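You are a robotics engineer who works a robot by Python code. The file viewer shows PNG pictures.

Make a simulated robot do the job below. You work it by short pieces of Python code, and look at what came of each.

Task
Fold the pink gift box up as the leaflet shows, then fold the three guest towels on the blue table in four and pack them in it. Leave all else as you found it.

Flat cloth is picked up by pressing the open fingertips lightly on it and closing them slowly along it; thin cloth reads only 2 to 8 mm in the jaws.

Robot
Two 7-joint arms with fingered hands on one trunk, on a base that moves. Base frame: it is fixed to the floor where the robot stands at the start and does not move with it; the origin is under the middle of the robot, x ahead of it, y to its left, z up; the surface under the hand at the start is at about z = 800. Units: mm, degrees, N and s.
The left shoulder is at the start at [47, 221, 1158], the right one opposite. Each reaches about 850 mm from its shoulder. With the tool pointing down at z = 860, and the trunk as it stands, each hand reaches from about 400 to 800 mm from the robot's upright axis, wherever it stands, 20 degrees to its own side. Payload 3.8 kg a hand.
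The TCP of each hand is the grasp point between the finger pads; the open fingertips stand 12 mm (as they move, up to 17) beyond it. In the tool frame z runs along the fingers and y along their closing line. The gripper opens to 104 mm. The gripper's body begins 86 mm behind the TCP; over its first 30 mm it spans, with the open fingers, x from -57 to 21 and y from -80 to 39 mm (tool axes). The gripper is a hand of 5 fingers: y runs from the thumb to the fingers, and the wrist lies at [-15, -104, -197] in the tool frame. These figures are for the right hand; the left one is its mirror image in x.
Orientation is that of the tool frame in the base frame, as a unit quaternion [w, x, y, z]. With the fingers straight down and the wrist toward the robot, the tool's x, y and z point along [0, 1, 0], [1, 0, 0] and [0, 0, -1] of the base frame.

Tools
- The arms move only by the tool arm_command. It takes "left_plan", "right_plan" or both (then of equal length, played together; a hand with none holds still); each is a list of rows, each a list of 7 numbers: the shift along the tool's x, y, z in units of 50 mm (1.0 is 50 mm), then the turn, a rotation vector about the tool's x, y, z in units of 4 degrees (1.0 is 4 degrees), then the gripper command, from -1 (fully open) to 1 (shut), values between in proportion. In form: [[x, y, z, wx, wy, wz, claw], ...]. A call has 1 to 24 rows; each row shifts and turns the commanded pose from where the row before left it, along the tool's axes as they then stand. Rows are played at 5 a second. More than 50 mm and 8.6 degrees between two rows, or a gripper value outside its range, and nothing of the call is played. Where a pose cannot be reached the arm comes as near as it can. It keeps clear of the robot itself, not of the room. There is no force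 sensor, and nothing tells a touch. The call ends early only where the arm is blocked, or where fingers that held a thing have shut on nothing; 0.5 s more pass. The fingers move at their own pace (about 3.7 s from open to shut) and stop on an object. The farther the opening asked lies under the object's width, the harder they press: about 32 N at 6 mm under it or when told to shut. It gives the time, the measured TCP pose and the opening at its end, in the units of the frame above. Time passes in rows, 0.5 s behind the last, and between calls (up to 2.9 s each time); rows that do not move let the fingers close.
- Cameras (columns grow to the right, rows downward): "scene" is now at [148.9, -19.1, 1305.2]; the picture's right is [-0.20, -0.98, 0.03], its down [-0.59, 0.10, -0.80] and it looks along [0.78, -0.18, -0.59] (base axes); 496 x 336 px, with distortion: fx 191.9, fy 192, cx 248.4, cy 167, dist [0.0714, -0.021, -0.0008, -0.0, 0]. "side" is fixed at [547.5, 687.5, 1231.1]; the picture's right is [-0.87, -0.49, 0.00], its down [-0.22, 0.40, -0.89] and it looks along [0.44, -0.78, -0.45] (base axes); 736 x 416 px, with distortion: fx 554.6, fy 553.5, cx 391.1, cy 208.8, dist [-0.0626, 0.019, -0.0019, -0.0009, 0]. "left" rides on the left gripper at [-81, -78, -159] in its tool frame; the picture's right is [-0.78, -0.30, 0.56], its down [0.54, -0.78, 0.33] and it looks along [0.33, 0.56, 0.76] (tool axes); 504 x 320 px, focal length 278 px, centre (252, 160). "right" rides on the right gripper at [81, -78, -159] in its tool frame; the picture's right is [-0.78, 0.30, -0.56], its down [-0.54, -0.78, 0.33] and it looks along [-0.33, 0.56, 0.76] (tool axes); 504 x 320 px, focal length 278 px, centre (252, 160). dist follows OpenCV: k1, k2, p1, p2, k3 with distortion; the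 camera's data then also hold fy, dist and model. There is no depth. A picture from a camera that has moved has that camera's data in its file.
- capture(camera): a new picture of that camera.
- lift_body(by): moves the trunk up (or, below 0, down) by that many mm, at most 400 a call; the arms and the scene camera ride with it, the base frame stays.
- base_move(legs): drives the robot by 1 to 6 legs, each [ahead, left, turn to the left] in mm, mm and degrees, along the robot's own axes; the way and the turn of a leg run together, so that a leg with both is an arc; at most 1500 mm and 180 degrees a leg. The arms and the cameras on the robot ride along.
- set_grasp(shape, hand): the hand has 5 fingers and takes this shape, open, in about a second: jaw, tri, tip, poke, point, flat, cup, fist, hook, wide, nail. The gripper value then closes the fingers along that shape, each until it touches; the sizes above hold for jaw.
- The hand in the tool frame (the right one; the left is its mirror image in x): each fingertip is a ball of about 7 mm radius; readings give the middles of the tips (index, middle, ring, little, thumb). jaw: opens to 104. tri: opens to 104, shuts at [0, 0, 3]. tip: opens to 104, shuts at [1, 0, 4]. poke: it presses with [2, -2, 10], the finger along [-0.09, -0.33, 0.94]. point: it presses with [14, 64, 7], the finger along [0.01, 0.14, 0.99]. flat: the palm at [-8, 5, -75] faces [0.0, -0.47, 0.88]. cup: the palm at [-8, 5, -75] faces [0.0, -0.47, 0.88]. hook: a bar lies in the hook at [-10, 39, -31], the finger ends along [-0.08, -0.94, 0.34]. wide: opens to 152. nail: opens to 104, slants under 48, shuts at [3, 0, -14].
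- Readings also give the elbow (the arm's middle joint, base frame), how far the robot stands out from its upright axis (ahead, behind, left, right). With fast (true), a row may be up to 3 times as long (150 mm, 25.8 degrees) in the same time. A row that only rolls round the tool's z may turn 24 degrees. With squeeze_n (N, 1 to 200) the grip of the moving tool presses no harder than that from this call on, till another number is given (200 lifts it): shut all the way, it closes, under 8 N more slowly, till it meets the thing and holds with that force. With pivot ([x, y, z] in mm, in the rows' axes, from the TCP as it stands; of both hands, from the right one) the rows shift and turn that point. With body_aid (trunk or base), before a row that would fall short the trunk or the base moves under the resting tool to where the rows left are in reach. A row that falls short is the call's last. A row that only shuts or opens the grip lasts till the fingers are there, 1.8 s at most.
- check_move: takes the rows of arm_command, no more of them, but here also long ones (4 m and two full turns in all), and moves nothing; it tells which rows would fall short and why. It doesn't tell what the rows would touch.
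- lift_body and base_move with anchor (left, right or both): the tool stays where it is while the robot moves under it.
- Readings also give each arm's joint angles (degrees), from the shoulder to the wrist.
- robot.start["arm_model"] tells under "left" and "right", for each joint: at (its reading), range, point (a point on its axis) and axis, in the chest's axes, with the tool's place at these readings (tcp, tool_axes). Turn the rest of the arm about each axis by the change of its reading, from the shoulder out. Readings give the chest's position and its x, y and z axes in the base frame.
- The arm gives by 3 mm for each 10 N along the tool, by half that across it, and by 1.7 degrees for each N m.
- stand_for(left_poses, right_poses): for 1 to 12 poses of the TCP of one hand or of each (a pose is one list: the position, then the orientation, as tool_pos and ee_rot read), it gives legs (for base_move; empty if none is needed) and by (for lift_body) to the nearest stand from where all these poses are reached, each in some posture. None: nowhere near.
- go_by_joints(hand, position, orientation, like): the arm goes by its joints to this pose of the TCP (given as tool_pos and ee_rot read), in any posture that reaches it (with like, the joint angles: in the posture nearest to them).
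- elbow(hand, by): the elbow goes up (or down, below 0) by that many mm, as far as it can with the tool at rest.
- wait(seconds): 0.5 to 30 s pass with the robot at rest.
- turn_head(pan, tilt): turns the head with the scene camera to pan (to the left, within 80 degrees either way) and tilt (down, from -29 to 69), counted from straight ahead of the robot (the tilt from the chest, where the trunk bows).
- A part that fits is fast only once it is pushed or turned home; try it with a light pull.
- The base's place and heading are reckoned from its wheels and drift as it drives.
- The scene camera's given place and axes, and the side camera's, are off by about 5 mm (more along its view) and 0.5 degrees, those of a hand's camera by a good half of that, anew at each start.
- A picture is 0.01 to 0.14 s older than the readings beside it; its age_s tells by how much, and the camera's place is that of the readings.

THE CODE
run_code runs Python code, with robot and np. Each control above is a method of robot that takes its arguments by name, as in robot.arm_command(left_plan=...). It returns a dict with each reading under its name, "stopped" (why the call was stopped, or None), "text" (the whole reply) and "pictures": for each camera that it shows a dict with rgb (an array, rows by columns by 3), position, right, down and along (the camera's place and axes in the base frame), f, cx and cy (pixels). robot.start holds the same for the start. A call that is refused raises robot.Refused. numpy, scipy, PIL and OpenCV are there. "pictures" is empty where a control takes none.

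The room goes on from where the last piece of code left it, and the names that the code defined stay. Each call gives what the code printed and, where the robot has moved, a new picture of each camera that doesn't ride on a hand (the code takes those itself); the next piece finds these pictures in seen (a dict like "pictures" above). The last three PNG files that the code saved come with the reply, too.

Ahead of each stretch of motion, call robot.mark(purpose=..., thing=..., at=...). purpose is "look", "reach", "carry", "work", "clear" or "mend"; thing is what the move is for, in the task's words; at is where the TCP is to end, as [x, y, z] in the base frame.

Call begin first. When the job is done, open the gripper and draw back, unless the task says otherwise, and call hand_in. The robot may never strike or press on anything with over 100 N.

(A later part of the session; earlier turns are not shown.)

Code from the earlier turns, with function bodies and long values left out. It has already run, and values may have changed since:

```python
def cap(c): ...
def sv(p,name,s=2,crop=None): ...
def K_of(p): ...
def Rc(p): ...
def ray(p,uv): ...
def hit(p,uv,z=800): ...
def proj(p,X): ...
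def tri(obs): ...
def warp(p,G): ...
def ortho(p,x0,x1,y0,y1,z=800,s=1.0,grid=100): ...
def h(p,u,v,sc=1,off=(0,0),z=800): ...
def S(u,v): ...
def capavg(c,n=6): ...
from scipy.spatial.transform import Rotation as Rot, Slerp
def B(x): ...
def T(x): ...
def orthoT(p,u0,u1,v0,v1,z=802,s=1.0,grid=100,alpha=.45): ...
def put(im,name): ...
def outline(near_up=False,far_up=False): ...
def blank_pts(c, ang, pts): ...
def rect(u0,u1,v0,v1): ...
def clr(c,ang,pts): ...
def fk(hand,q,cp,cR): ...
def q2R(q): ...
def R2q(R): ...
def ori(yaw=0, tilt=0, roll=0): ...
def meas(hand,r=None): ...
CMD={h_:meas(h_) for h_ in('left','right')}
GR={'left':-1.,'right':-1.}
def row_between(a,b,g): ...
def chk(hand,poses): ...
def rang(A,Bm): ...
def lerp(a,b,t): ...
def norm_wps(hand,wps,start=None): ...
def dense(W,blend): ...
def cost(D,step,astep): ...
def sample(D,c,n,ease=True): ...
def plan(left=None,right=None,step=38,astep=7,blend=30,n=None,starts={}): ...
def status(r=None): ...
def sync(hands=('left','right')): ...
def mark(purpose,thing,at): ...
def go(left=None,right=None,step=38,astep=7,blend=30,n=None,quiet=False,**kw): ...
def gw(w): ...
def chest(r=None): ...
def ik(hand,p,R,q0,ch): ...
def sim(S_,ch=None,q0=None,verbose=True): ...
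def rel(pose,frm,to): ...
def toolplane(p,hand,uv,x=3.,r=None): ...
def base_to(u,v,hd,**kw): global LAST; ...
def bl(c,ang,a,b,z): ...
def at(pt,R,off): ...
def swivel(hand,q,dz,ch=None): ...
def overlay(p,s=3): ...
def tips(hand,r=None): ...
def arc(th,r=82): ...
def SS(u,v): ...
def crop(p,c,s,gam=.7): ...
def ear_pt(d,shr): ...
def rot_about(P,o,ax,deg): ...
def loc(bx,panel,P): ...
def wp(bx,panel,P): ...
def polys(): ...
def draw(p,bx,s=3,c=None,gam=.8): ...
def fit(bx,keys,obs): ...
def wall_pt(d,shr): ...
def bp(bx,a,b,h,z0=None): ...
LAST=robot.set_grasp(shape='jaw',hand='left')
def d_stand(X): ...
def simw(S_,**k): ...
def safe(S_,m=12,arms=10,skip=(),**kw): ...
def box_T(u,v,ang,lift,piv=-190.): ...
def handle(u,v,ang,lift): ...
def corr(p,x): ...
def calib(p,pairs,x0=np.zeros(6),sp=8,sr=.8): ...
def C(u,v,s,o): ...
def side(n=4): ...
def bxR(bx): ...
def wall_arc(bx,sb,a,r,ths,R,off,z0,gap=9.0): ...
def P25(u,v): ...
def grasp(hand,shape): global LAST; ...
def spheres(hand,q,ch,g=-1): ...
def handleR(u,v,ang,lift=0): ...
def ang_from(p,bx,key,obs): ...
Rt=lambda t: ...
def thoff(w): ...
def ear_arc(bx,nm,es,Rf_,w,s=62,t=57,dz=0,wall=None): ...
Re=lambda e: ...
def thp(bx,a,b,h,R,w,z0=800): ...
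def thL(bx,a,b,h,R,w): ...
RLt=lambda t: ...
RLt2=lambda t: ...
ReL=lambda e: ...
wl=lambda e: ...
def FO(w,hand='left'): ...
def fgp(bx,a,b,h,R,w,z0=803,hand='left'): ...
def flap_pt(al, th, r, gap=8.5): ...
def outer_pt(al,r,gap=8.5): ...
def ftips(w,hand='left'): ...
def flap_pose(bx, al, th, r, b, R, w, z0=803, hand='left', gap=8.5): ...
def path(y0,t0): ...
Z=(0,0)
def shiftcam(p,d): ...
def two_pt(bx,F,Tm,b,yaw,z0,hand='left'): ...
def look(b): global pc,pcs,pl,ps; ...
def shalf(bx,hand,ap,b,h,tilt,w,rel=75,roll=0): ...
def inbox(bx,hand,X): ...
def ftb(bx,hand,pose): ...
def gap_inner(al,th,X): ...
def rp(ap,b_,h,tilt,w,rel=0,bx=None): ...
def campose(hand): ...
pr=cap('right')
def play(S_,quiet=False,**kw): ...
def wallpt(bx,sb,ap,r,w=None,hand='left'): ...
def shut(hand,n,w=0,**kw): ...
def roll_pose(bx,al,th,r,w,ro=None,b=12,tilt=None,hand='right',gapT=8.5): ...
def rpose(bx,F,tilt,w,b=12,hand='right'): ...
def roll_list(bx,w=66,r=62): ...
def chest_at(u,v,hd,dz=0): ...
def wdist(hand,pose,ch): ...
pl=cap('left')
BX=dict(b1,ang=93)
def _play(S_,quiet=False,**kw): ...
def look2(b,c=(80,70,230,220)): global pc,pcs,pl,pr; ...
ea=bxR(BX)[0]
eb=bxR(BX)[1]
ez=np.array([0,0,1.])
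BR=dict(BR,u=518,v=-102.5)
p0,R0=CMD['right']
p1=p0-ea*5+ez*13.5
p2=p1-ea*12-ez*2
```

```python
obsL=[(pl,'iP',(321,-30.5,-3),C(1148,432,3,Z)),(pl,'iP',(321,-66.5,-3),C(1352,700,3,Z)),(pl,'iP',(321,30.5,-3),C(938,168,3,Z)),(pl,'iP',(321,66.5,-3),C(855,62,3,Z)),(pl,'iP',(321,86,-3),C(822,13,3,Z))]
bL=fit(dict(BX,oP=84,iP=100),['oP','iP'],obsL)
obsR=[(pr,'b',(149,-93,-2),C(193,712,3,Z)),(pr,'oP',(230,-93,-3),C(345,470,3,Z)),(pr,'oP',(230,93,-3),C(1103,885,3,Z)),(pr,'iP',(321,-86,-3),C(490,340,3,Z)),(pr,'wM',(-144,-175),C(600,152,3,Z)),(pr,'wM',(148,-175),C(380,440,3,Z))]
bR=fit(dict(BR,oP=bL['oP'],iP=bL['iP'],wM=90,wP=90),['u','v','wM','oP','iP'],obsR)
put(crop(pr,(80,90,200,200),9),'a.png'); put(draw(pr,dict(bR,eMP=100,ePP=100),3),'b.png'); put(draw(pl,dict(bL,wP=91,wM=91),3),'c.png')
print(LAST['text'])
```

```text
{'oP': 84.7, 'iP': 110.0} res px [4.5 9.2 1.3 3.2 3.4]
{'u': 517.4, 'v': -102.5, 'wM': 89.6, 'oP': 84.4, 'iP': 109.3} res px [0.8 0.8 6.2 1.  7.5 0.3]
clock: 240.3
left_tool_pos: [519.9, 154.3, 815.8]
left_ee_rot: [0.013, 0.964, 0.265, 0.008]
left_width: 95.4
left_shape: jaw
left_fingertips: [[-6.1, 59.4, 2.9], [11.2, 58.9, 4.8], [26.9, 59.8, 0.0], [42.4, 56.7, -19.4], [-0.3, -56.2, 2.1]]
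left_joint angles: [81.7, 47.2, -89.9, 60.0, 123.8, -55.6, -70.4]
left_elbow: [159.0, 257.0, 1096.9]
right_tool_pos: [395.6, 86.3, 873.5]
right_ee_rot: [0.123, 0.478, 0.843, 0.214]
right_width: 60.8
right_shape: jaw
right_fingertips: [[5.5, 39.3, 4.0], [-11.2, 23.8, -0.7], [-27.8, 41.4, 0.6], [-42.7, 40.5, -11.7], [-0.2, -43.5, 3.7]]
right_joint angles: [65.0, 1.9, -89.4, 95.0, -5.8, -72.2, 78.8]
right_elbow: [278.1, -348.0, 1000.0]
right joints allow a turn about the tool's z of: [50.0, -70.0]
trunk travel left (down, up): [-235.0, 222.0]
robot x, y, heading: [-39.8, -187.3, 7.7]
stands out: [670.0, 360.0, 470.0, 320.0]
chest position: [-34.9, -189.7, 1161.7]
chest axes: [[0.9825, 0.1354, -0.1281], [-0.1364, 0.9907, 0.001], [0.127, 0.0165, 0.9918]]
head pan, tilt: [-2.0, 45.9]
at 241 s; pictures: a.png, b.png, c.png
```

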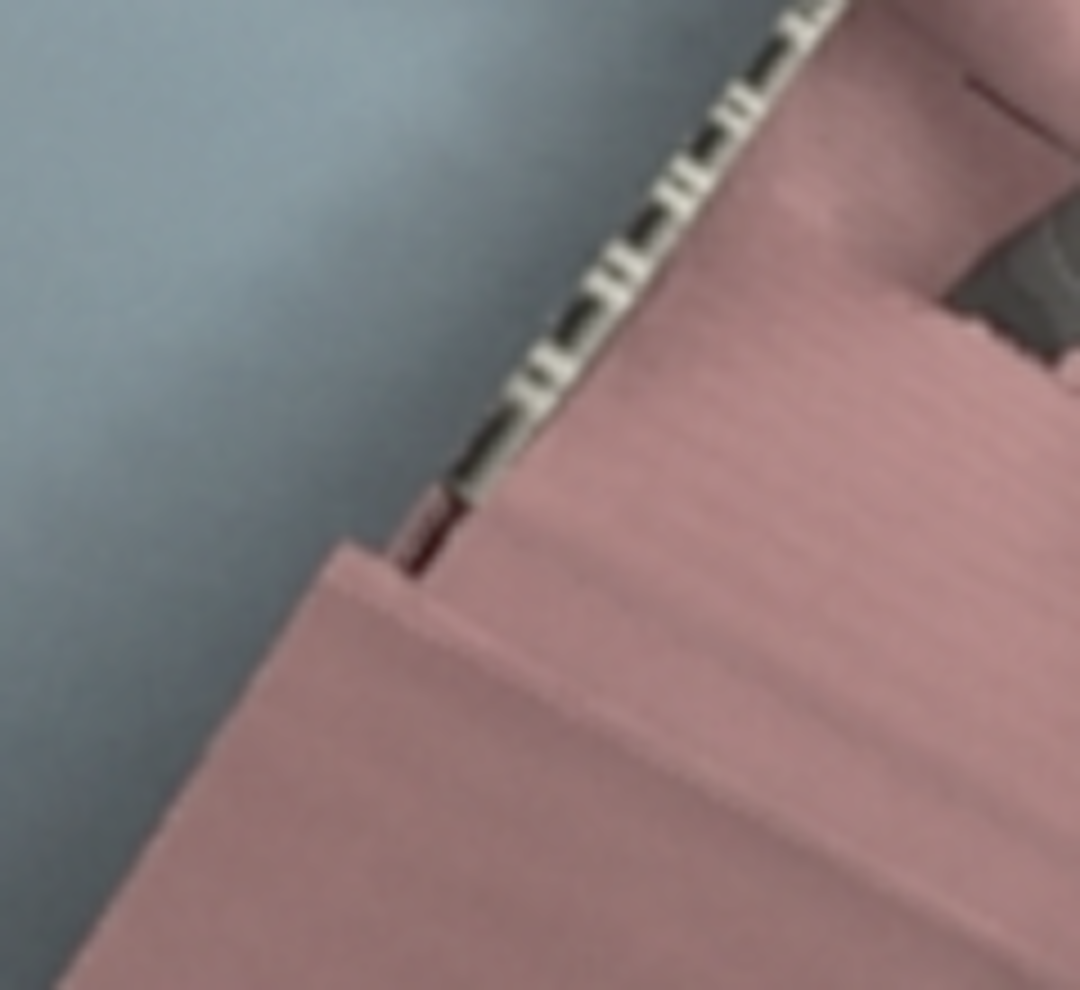

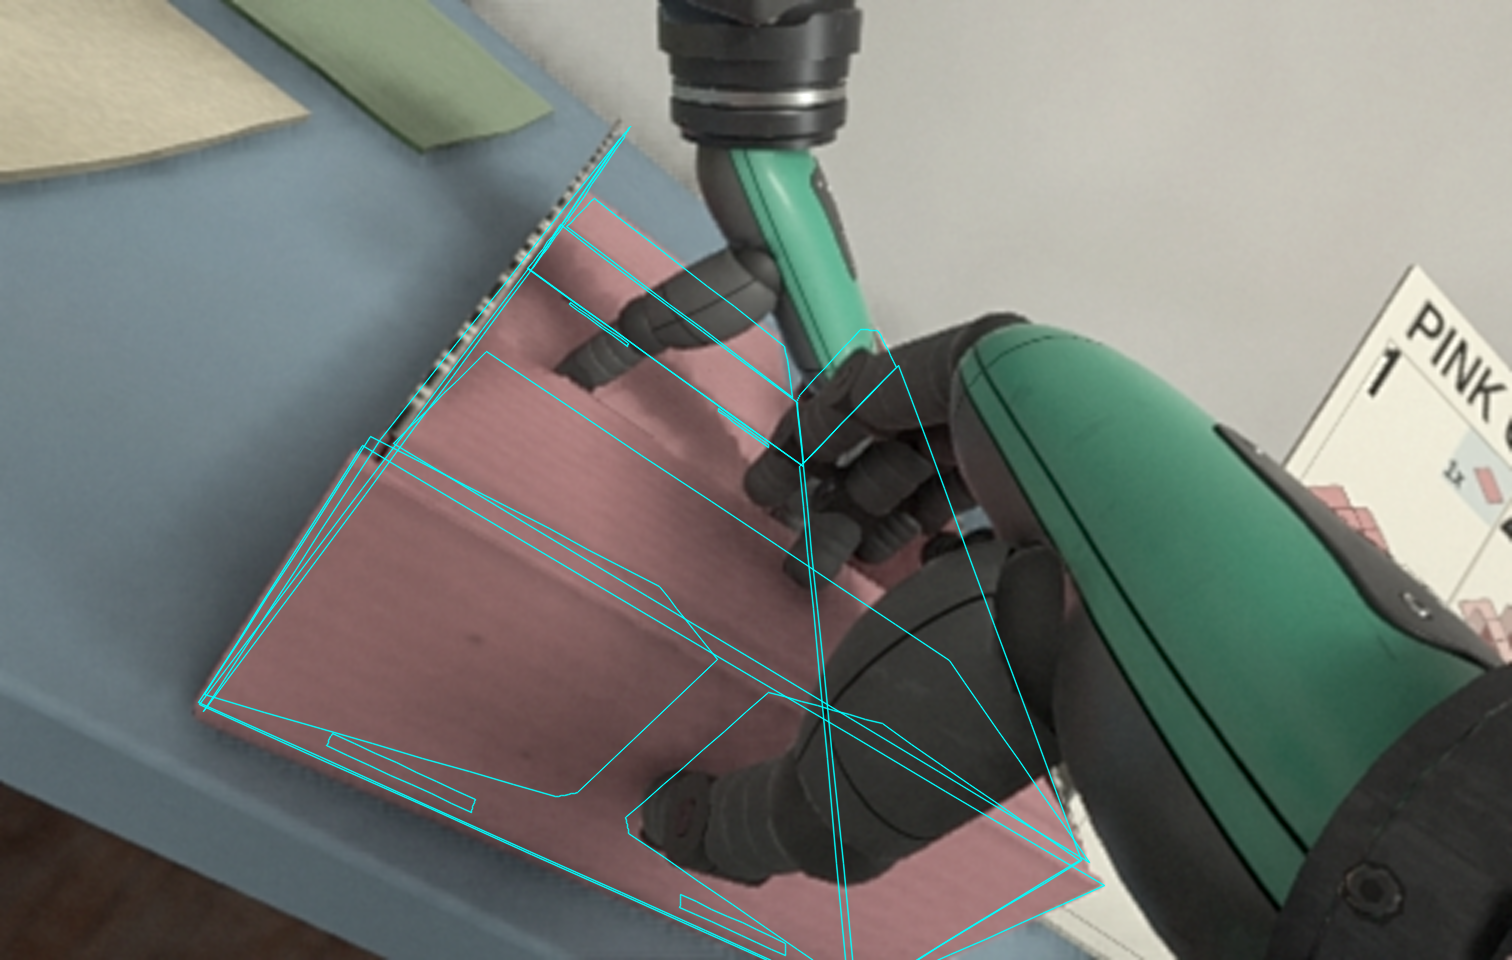

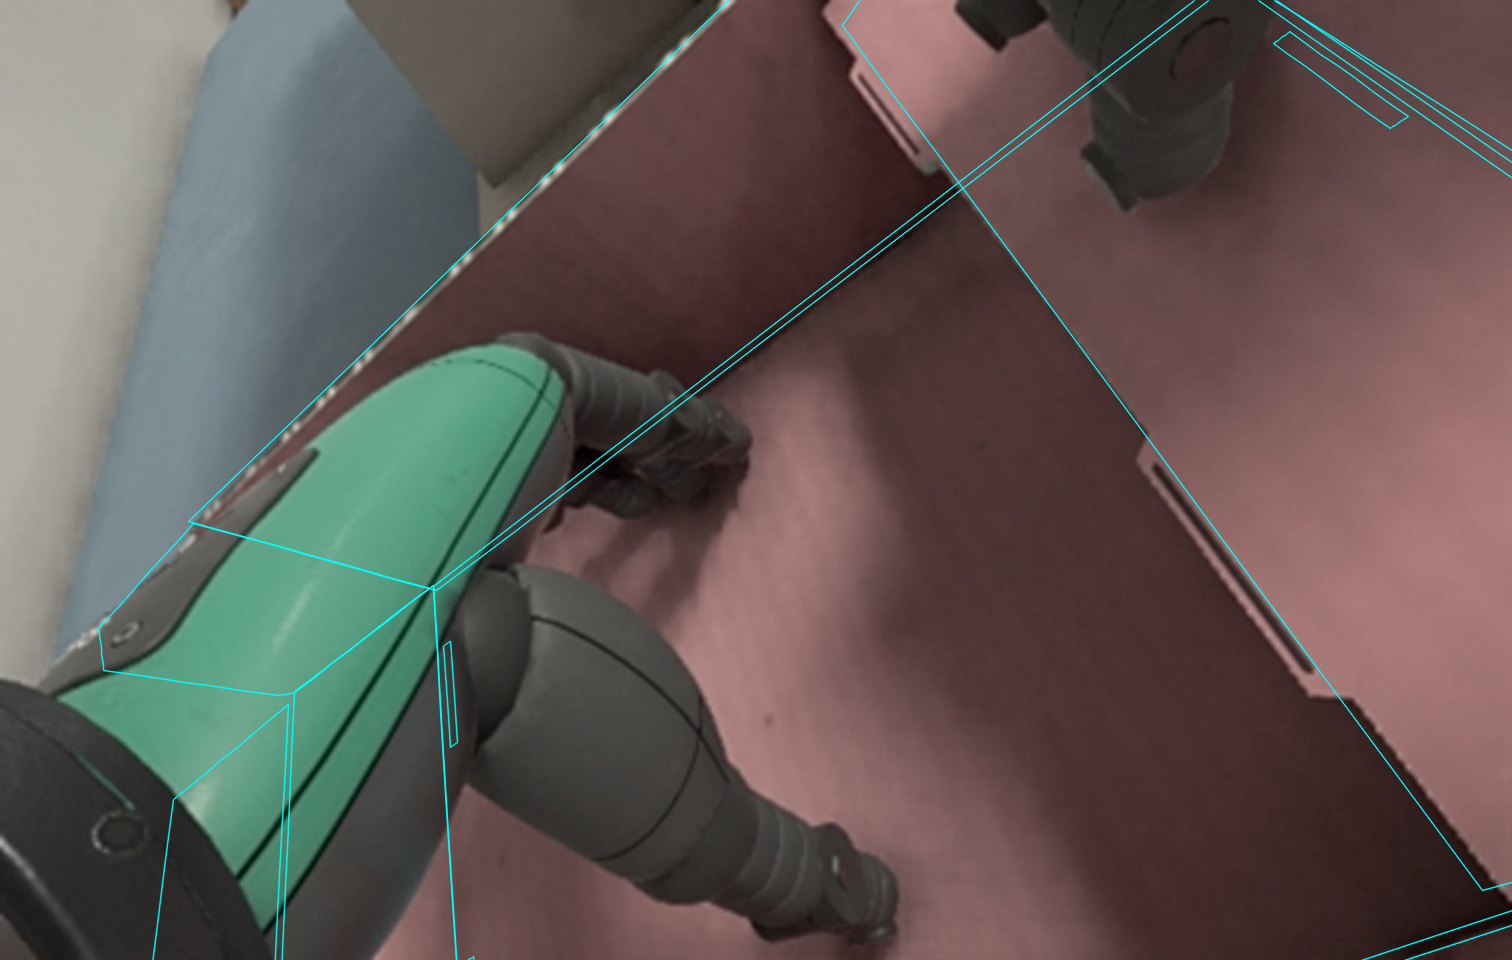

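```python
def turn_about(hand,pt,axis,deg,pose=None):
    p,R=pose or CMD[hand]; M=Rot.from_rotvec(np.array(axis)*np.radians(deg)).as_matrix(); return pt+M@(p-pt),M@R
def yawtilt(R):
    z=R[:,2]; y=R[:,1]; h=np.cross(R[:,0],[0,0,1.]); return np.degrees(np.arctan2(h[1],h[0])).round(1),np.degrees(np.arcsin(y[2])).round(1)
th_=CMD['right'][0]+CMD['right'][1]@thoff(66)
p1,R1=turn_about('right',th_,-eb,4); print(yawtilt(CMD['right'][1]),yawtilt(R1),p1-CMD['right'][0])
p1=p1-ea*3
assert yawtilt(R1)[1]<yawtilt(CMD['right'][1])[1]
mark('work','pink gift box: roll inner wall over the ears',p1)
safe(plan(right=[(p1,R1)],n=2))
look2(dict(BR,oP=87,iP=112,wM=90,wP=90,eMP=100,ePP=100))
print(LAST['right_fingertips'])
```

```text
(np.float64(3.3), np.float64(27.9)) (np.float64(3.3), np.float64(23.9)) [ 1.41079232  0.07393649 -2.44882276]
{}
left tcp [ 532.7 -103.3  816.1] err [ 1.4 -0.8  6.6] 1.0 w 94.6 elb [ 260.  155. 1097.] q [82, 47, -90, 60, 124, -56, -71]
right tcp [ 395.1 -105.4  866.7] err [-1.4  1.3  3.2] 0.4 w 69.2 elb [  89. -433. 1002.] q [65, 1, -88, 93, 0, -72, 76]
R tips [[-63.0, -10.0, 79.0], [-67.0, 7.0, 81.0], [-59.0, 24.0, 81.0], [-53.0, 37.0, 90.0], [10.0, -3.0, 48.0]]
[[5.5, 39.3, 4.0], [-11.4, 44.4, 3.4], [-27.9, 37.5, 0.2], [-41.3, 35.2, -10.1], [-0.7, -39.6, 2.5]]
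at 242 s; pictures: scene, side, a.png, b.png, c.png
```

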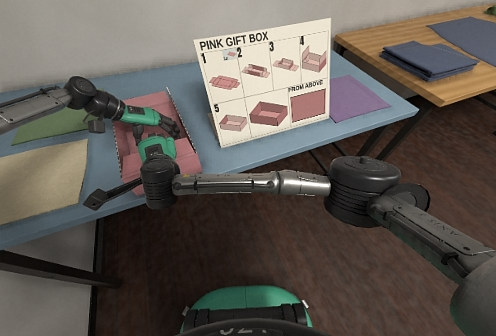

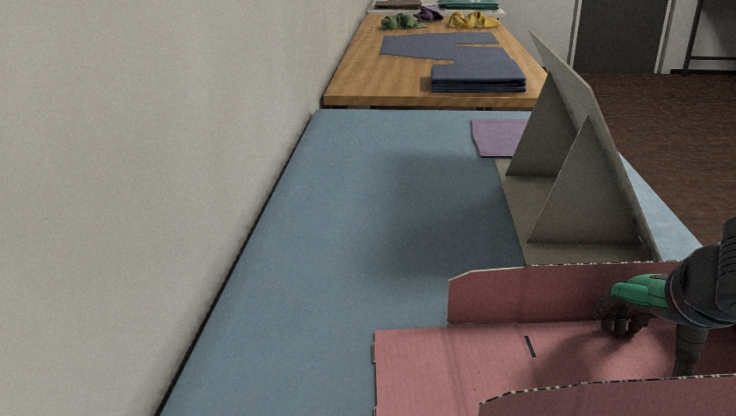

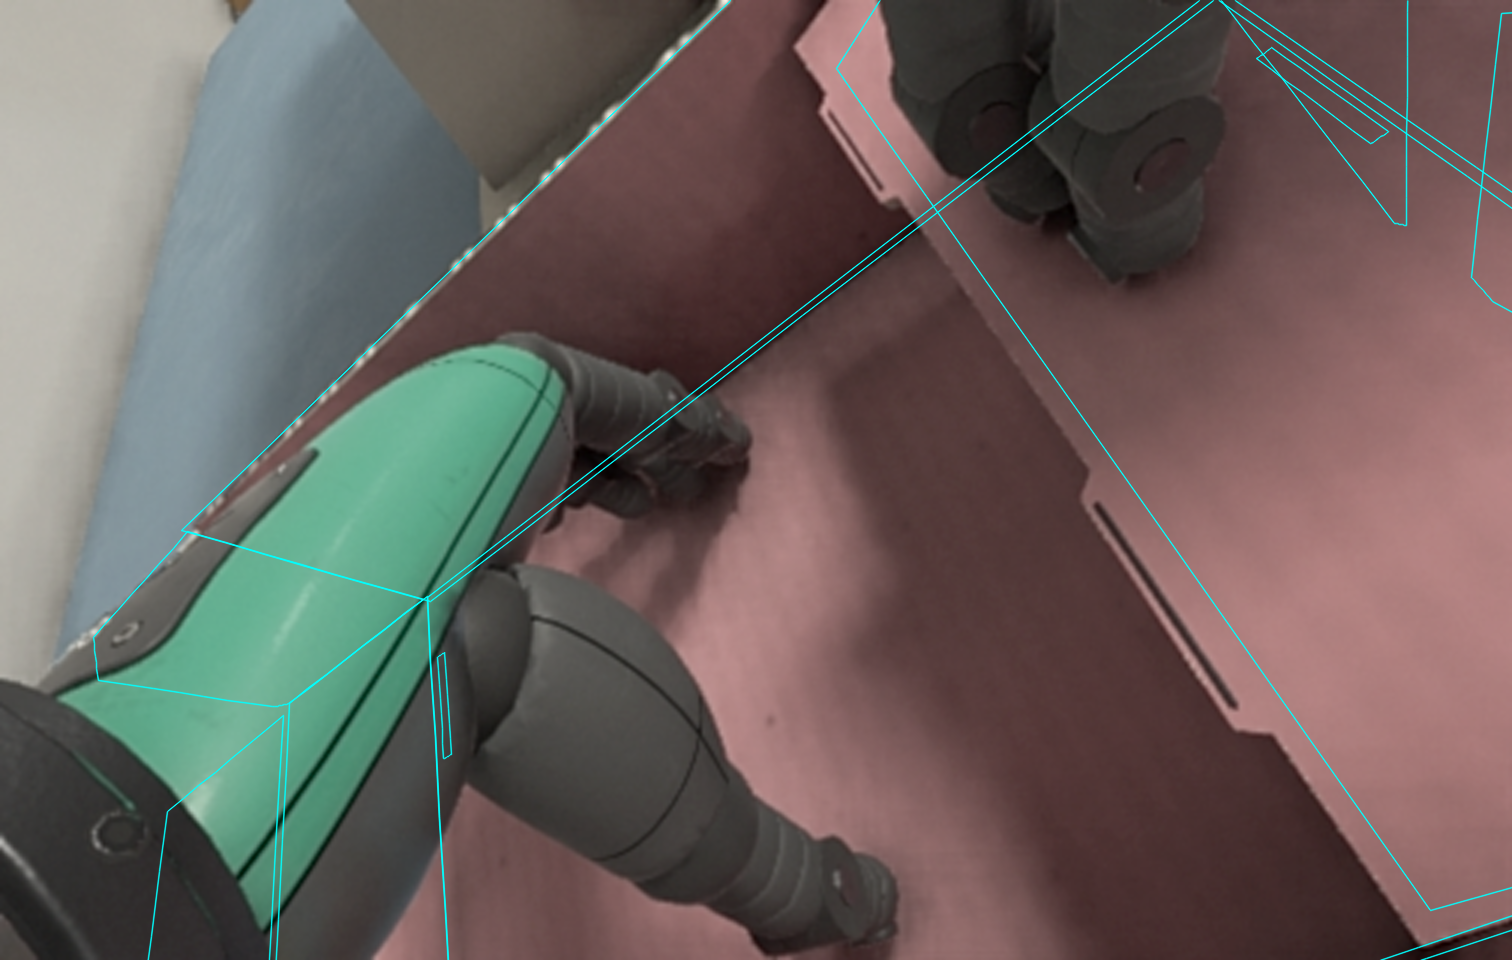

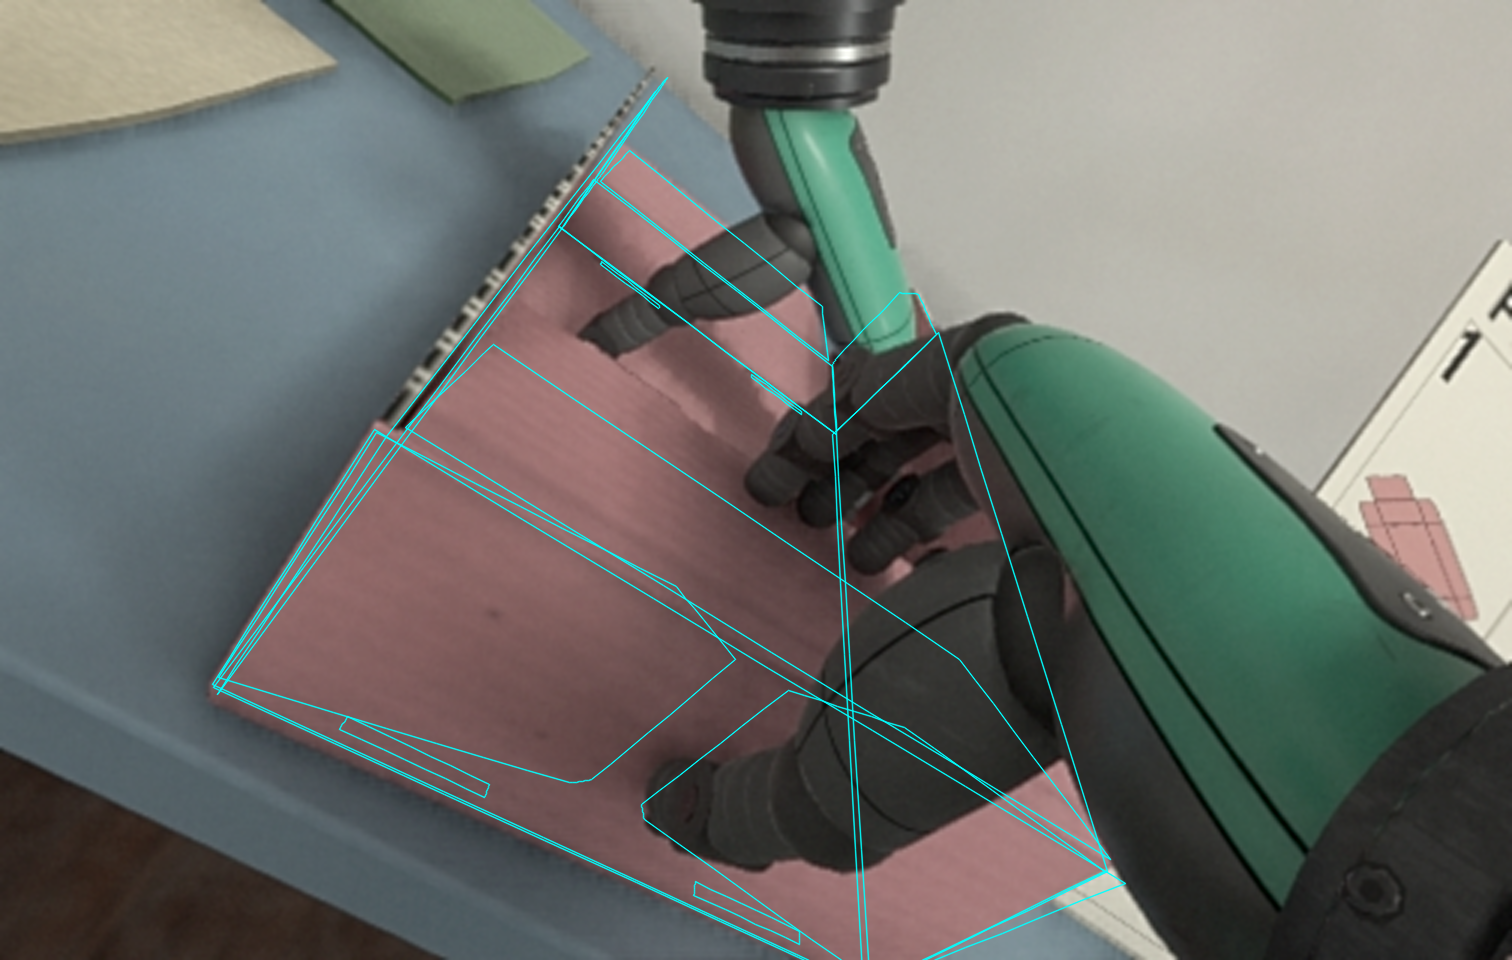

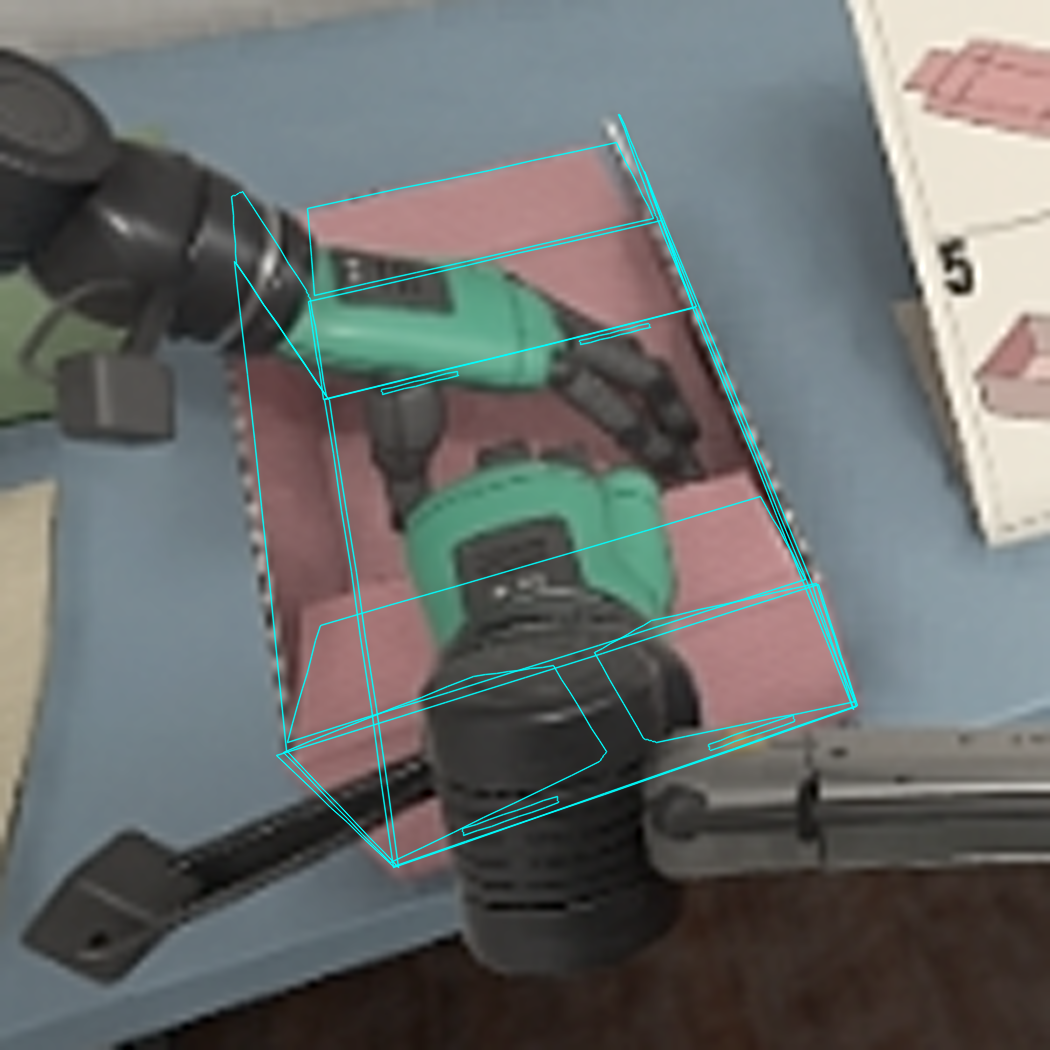

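```python
th_=CMD['right'][0]+CMD['right'][1]@thoff(66)
p1,R1=turn_about('right',th_,-eb,3); p1=p1-ez*3
mark('work','pink gift box: roll inner wall over the ears',p1)
safe(plan(right=[(p1,R1)],n=2))
look2(dict(BR,oP=88,iP=112,wM=90,wP=90,eMP=100,ePP=100))
print(LAST['right_fingertips'])
```

```text
{}
left tcp [ 532.2 -103.2  815.8] err [ 0.9 -0.7  6.3] 0.8 w 94.6 elb [ 261.  154. 1097.] q [82, 47, -90, 60, 124, -56, -70]
right tcp [ 395.6 -105.3  866.4] err [-1.8  1.4  7.8] 1.3 w 67.7 elb [  91. -429. 1004.] q [66, 0, -87, 92, 2, -72, 74]
R tips [[-63.0, -10.0, 78.0], [-68.0, 7.0, 80.0], [-60.0, 24.0, 80.0], [-55.0, 37.0, 89.0], [10.0, -4.0, 49.0]]
[[6.1, 39.5, 3.2], [-11.4, 44.4, 3.4], [-27.9, 37.5, 0.2], [-41.6, 36.2, -10.7], [-0.7, -39.6, 2.5]]
at 243 s; pictures: scene, side, a.png, b.png, c.png
```

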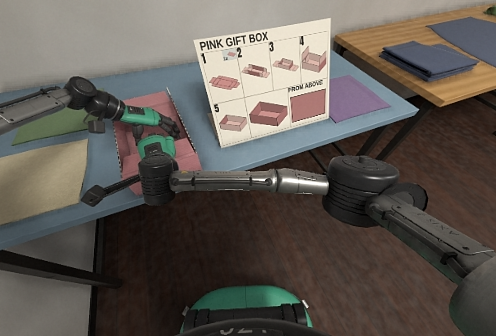

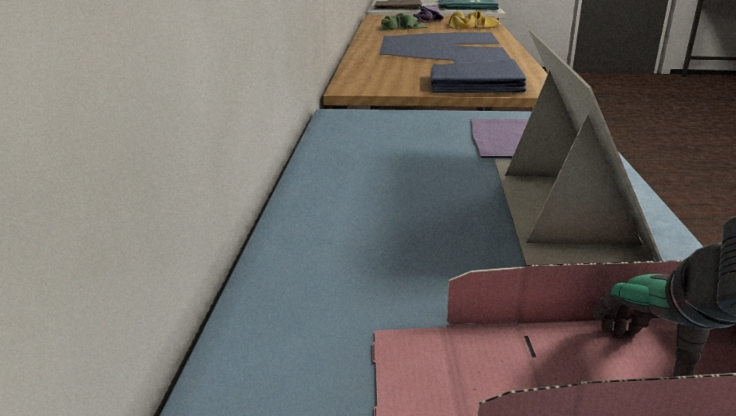

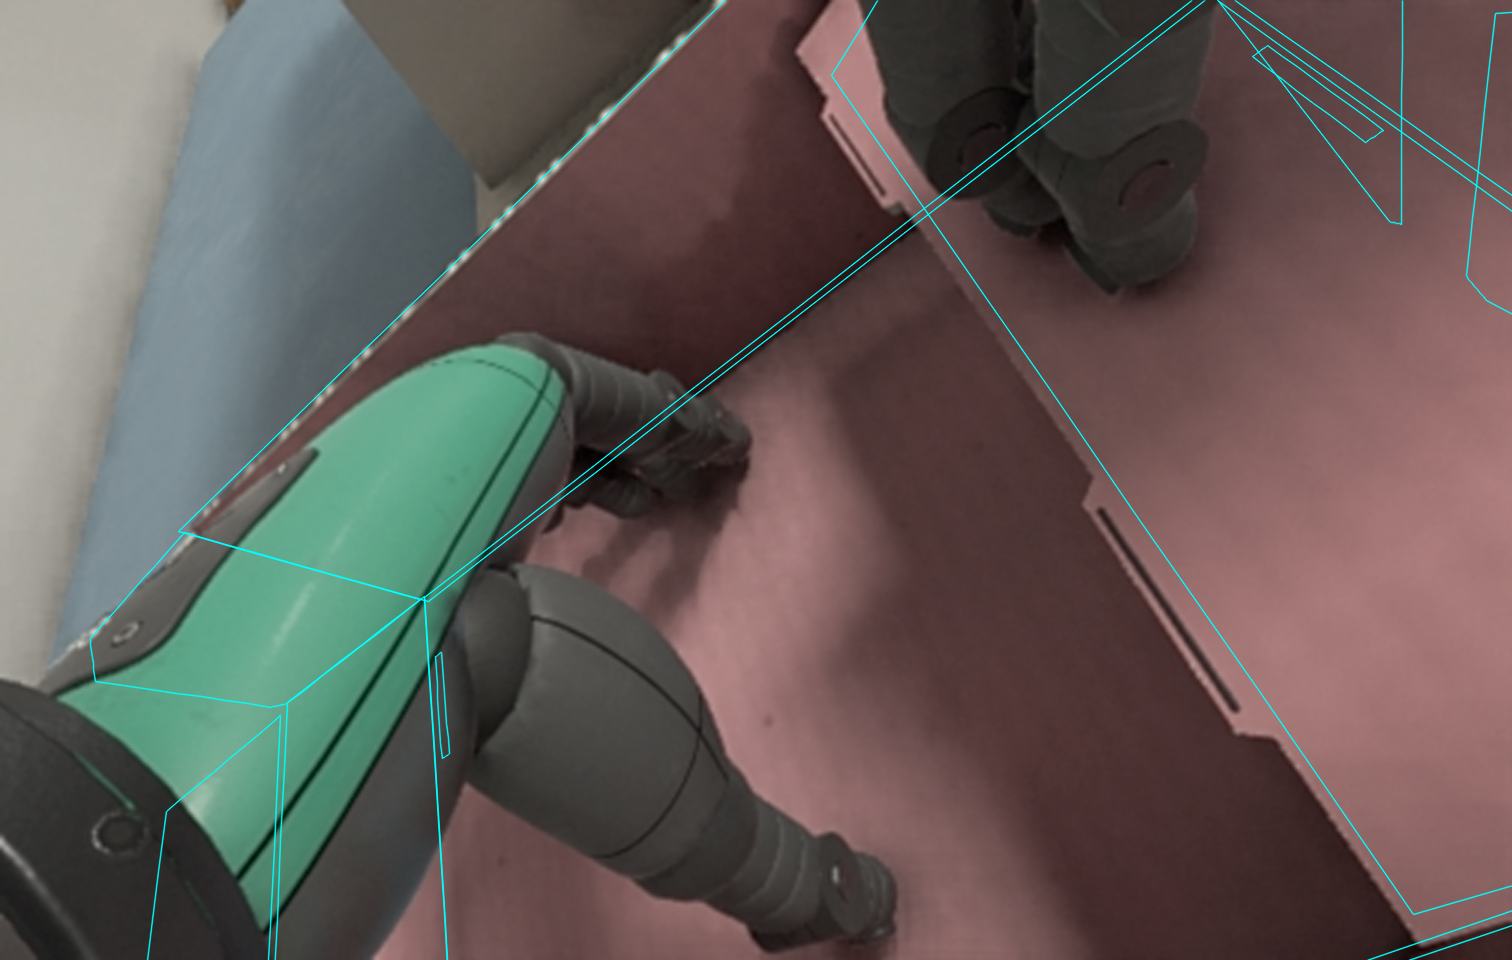

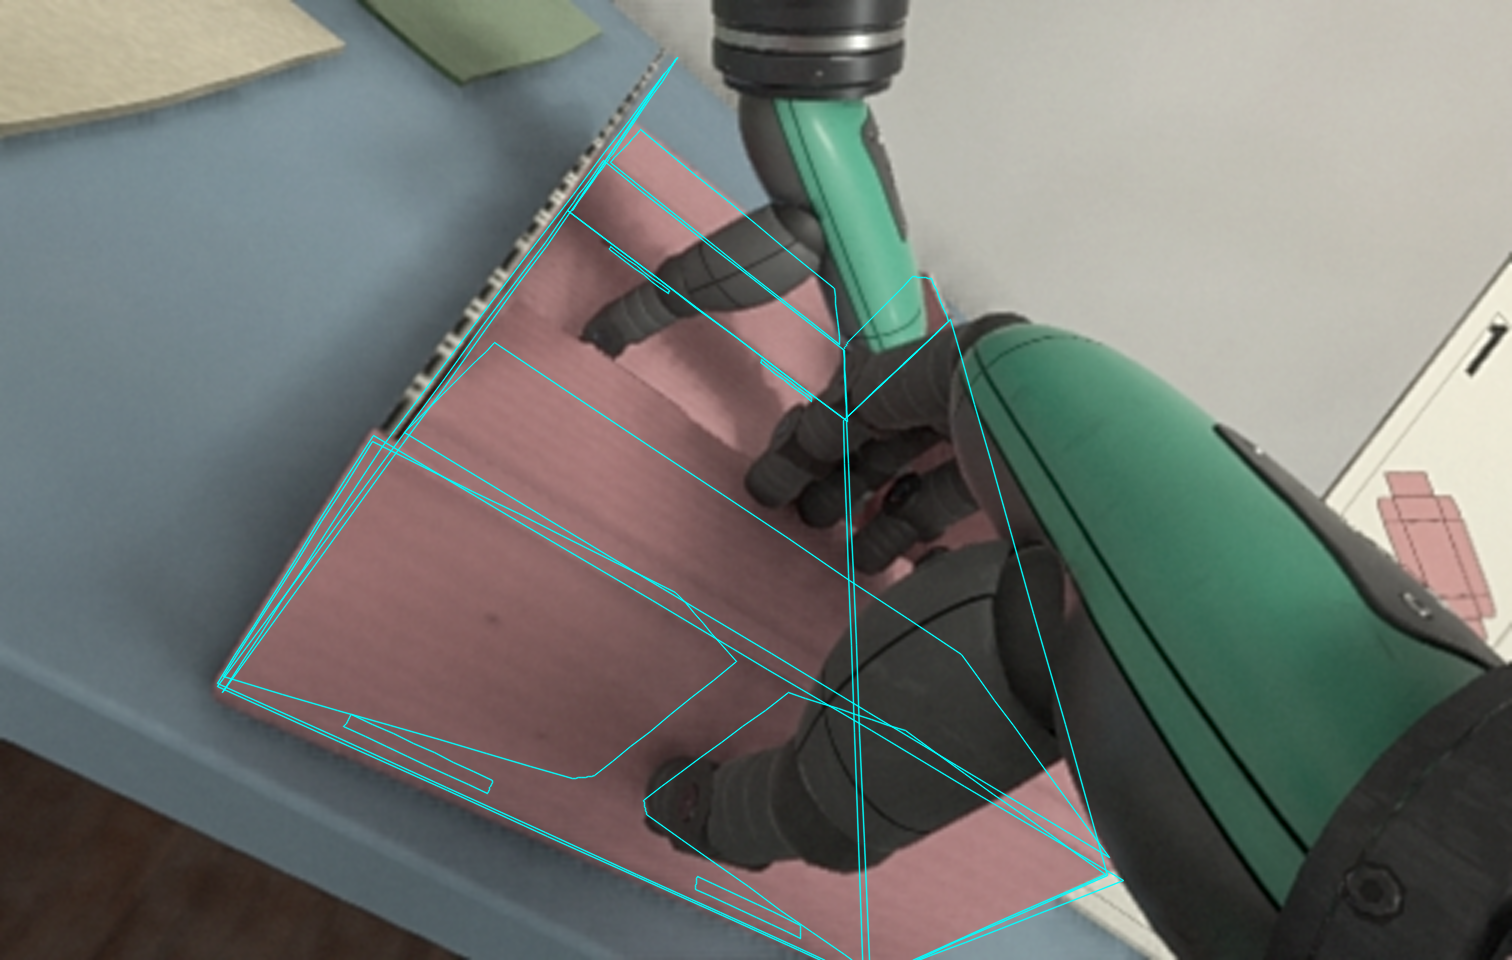

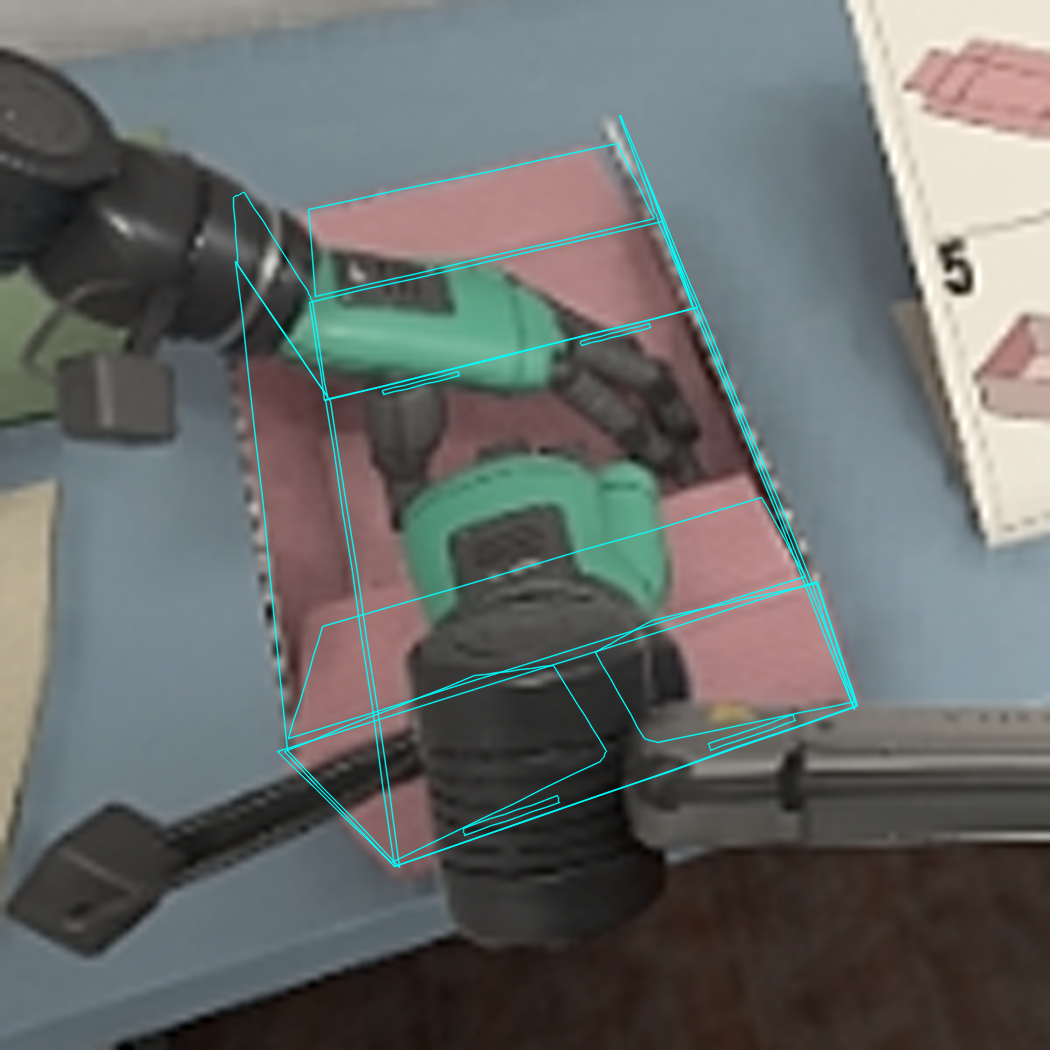

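```python
BL=dict(BX,u=514.5,v=-102.5,ang=93,wM=90,wP=90)
for roll in(10,-10):
    R=ori(BL['ang']-180,31,roll); P=thp(BL,148-165,8,10,R,104,803.5); print(roll,ftb(BL,'left',P).round(1).tolist())
```

```text
10 [[-148.6, 110.0, 68.6], [-165.4, 110.3, 71.0], [-181.5, 108.6, 77.7], [-193.5, 97.7, 93.3], [-165.0, 8.0, 10.0]]
-10 [[-169.6, 110.0, 70.7], [-186.2, 110.3, 67.1], [-203.7, 108.6, 68.0], [-220.2, 97.7, 78.6], [-165.0, 8.0, 10.0]]
at 243 s; pictures: none, as the robot has not moved
```

```python
Rw=ori(BL['ang']-180,31,13)
Lh=lambda b,h,R=Rw,a=-170: thp(BL,148+a,b,h,R,104,803.5)
Lw=[Lh(-56,26,ori(BL['ang']-180,12,4)),Lh(-30,42),Lh(12,42),Lh(8.5,13)]
S4=plan(left=Lw,step=24,blend=14)
S4['left']+=[Lh(8,7),Lh(8,4.5)]
n=len(S4['left']); p0,R0=CMD['right']
S4['right']=[(p0+ez*3.5*min(1,(i+1)/2),R0,GR['right']) for i in range(n)]
for s in S4['left']: print(ftb(BL,'left',s)[[0,3,4]].round().tolist())
mark('mend','pink gift box: hold the right long wall upright',S4['left'][-1][0])
safe(S4)
look2(dict(BL,oP=88,iP=106,eMP=105,ePP=105))
print(inbox(BL,'left',tips('left')).round(1))
```

```text
[[-160.0, 60.0, 18.0], [-208.0, 57.0, 40.0], [-166.0, -58.0, 10.0]]
[[-161.0, 61.0, 42.0], [-209.0, 55.0, 65.0], [-169.0, -56.0, 22.0]]
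[[-160.0, 63.0, 60.0], [-206.0, 56.0, 84.0], [-170.0, -51.0, 29.0]]
[[-157.0, 67.0, 76.0], [-202.0, 58.0, 101.0], [-170.0, -43.0, 34.0]]
[[-153.0, 71.0, 91.0], [-197.0, 60.0, 117.0], [-170.0, -34.0, 39.0]]
[[-151.0, 88.0, 100.0], [-194.0, 76.0, 127.0], [-170.0, -14.0, 42.0]]
[[-151.0, 109.0, 97.0], [-194.0, 96.0, 124.0], [-170.0, 7.0, 40.0]]
[[-151.0, 112.0, 80.0], [-194.0, 99.0, 107.0], [-170.0, 10.0, 23.0]]
[[-151.0, 110.0, 71.0], [-194.0, 98.0, 98.0], [-170.0, 9.0, 13.0]]
[[-151.0, 110.0, 65.0], [-194.0, 98.0, 92.0], [-170.0, 8.0, 7.0]]
[[-151.0, 110.0, 62.0], [-194.0, 98.0, 89.0], [-170.0, 8.0, 4.0]]
{}
left tcp [ 531.9 -161.2  848.6] err [-0.1 -2.2  8.4] 1.0 w 99.1 elb [ 227.  177. 1037.] q [59, 49, -61, 66, 141, -49, -101]
right tcp [ 396.3 -106.   865.7] err [-1.   0.7  3.6] 0.8 w 67.3 elb [  91. -429. 1005.] q [66, 0, -86, 91, 3, -72, 74]
R tips [[-69.0, -9.0, 77.0], [-72.0, 8.0, 78.0], [-65.0, 25.0, 79.0], [-60.0, 39.0, 88.0], [5.0, -2.0, 48.0]]
[[-150.3  113.4   77.4]
 [-167.6  112.1   74.1]
 [-181.8  110.1   82. ]
 [-193.6   97.2   99.9]
 [-169.    10.6   12.8]]
at 246 s; pictures: scene, side, a.png, b.png, c.png
```

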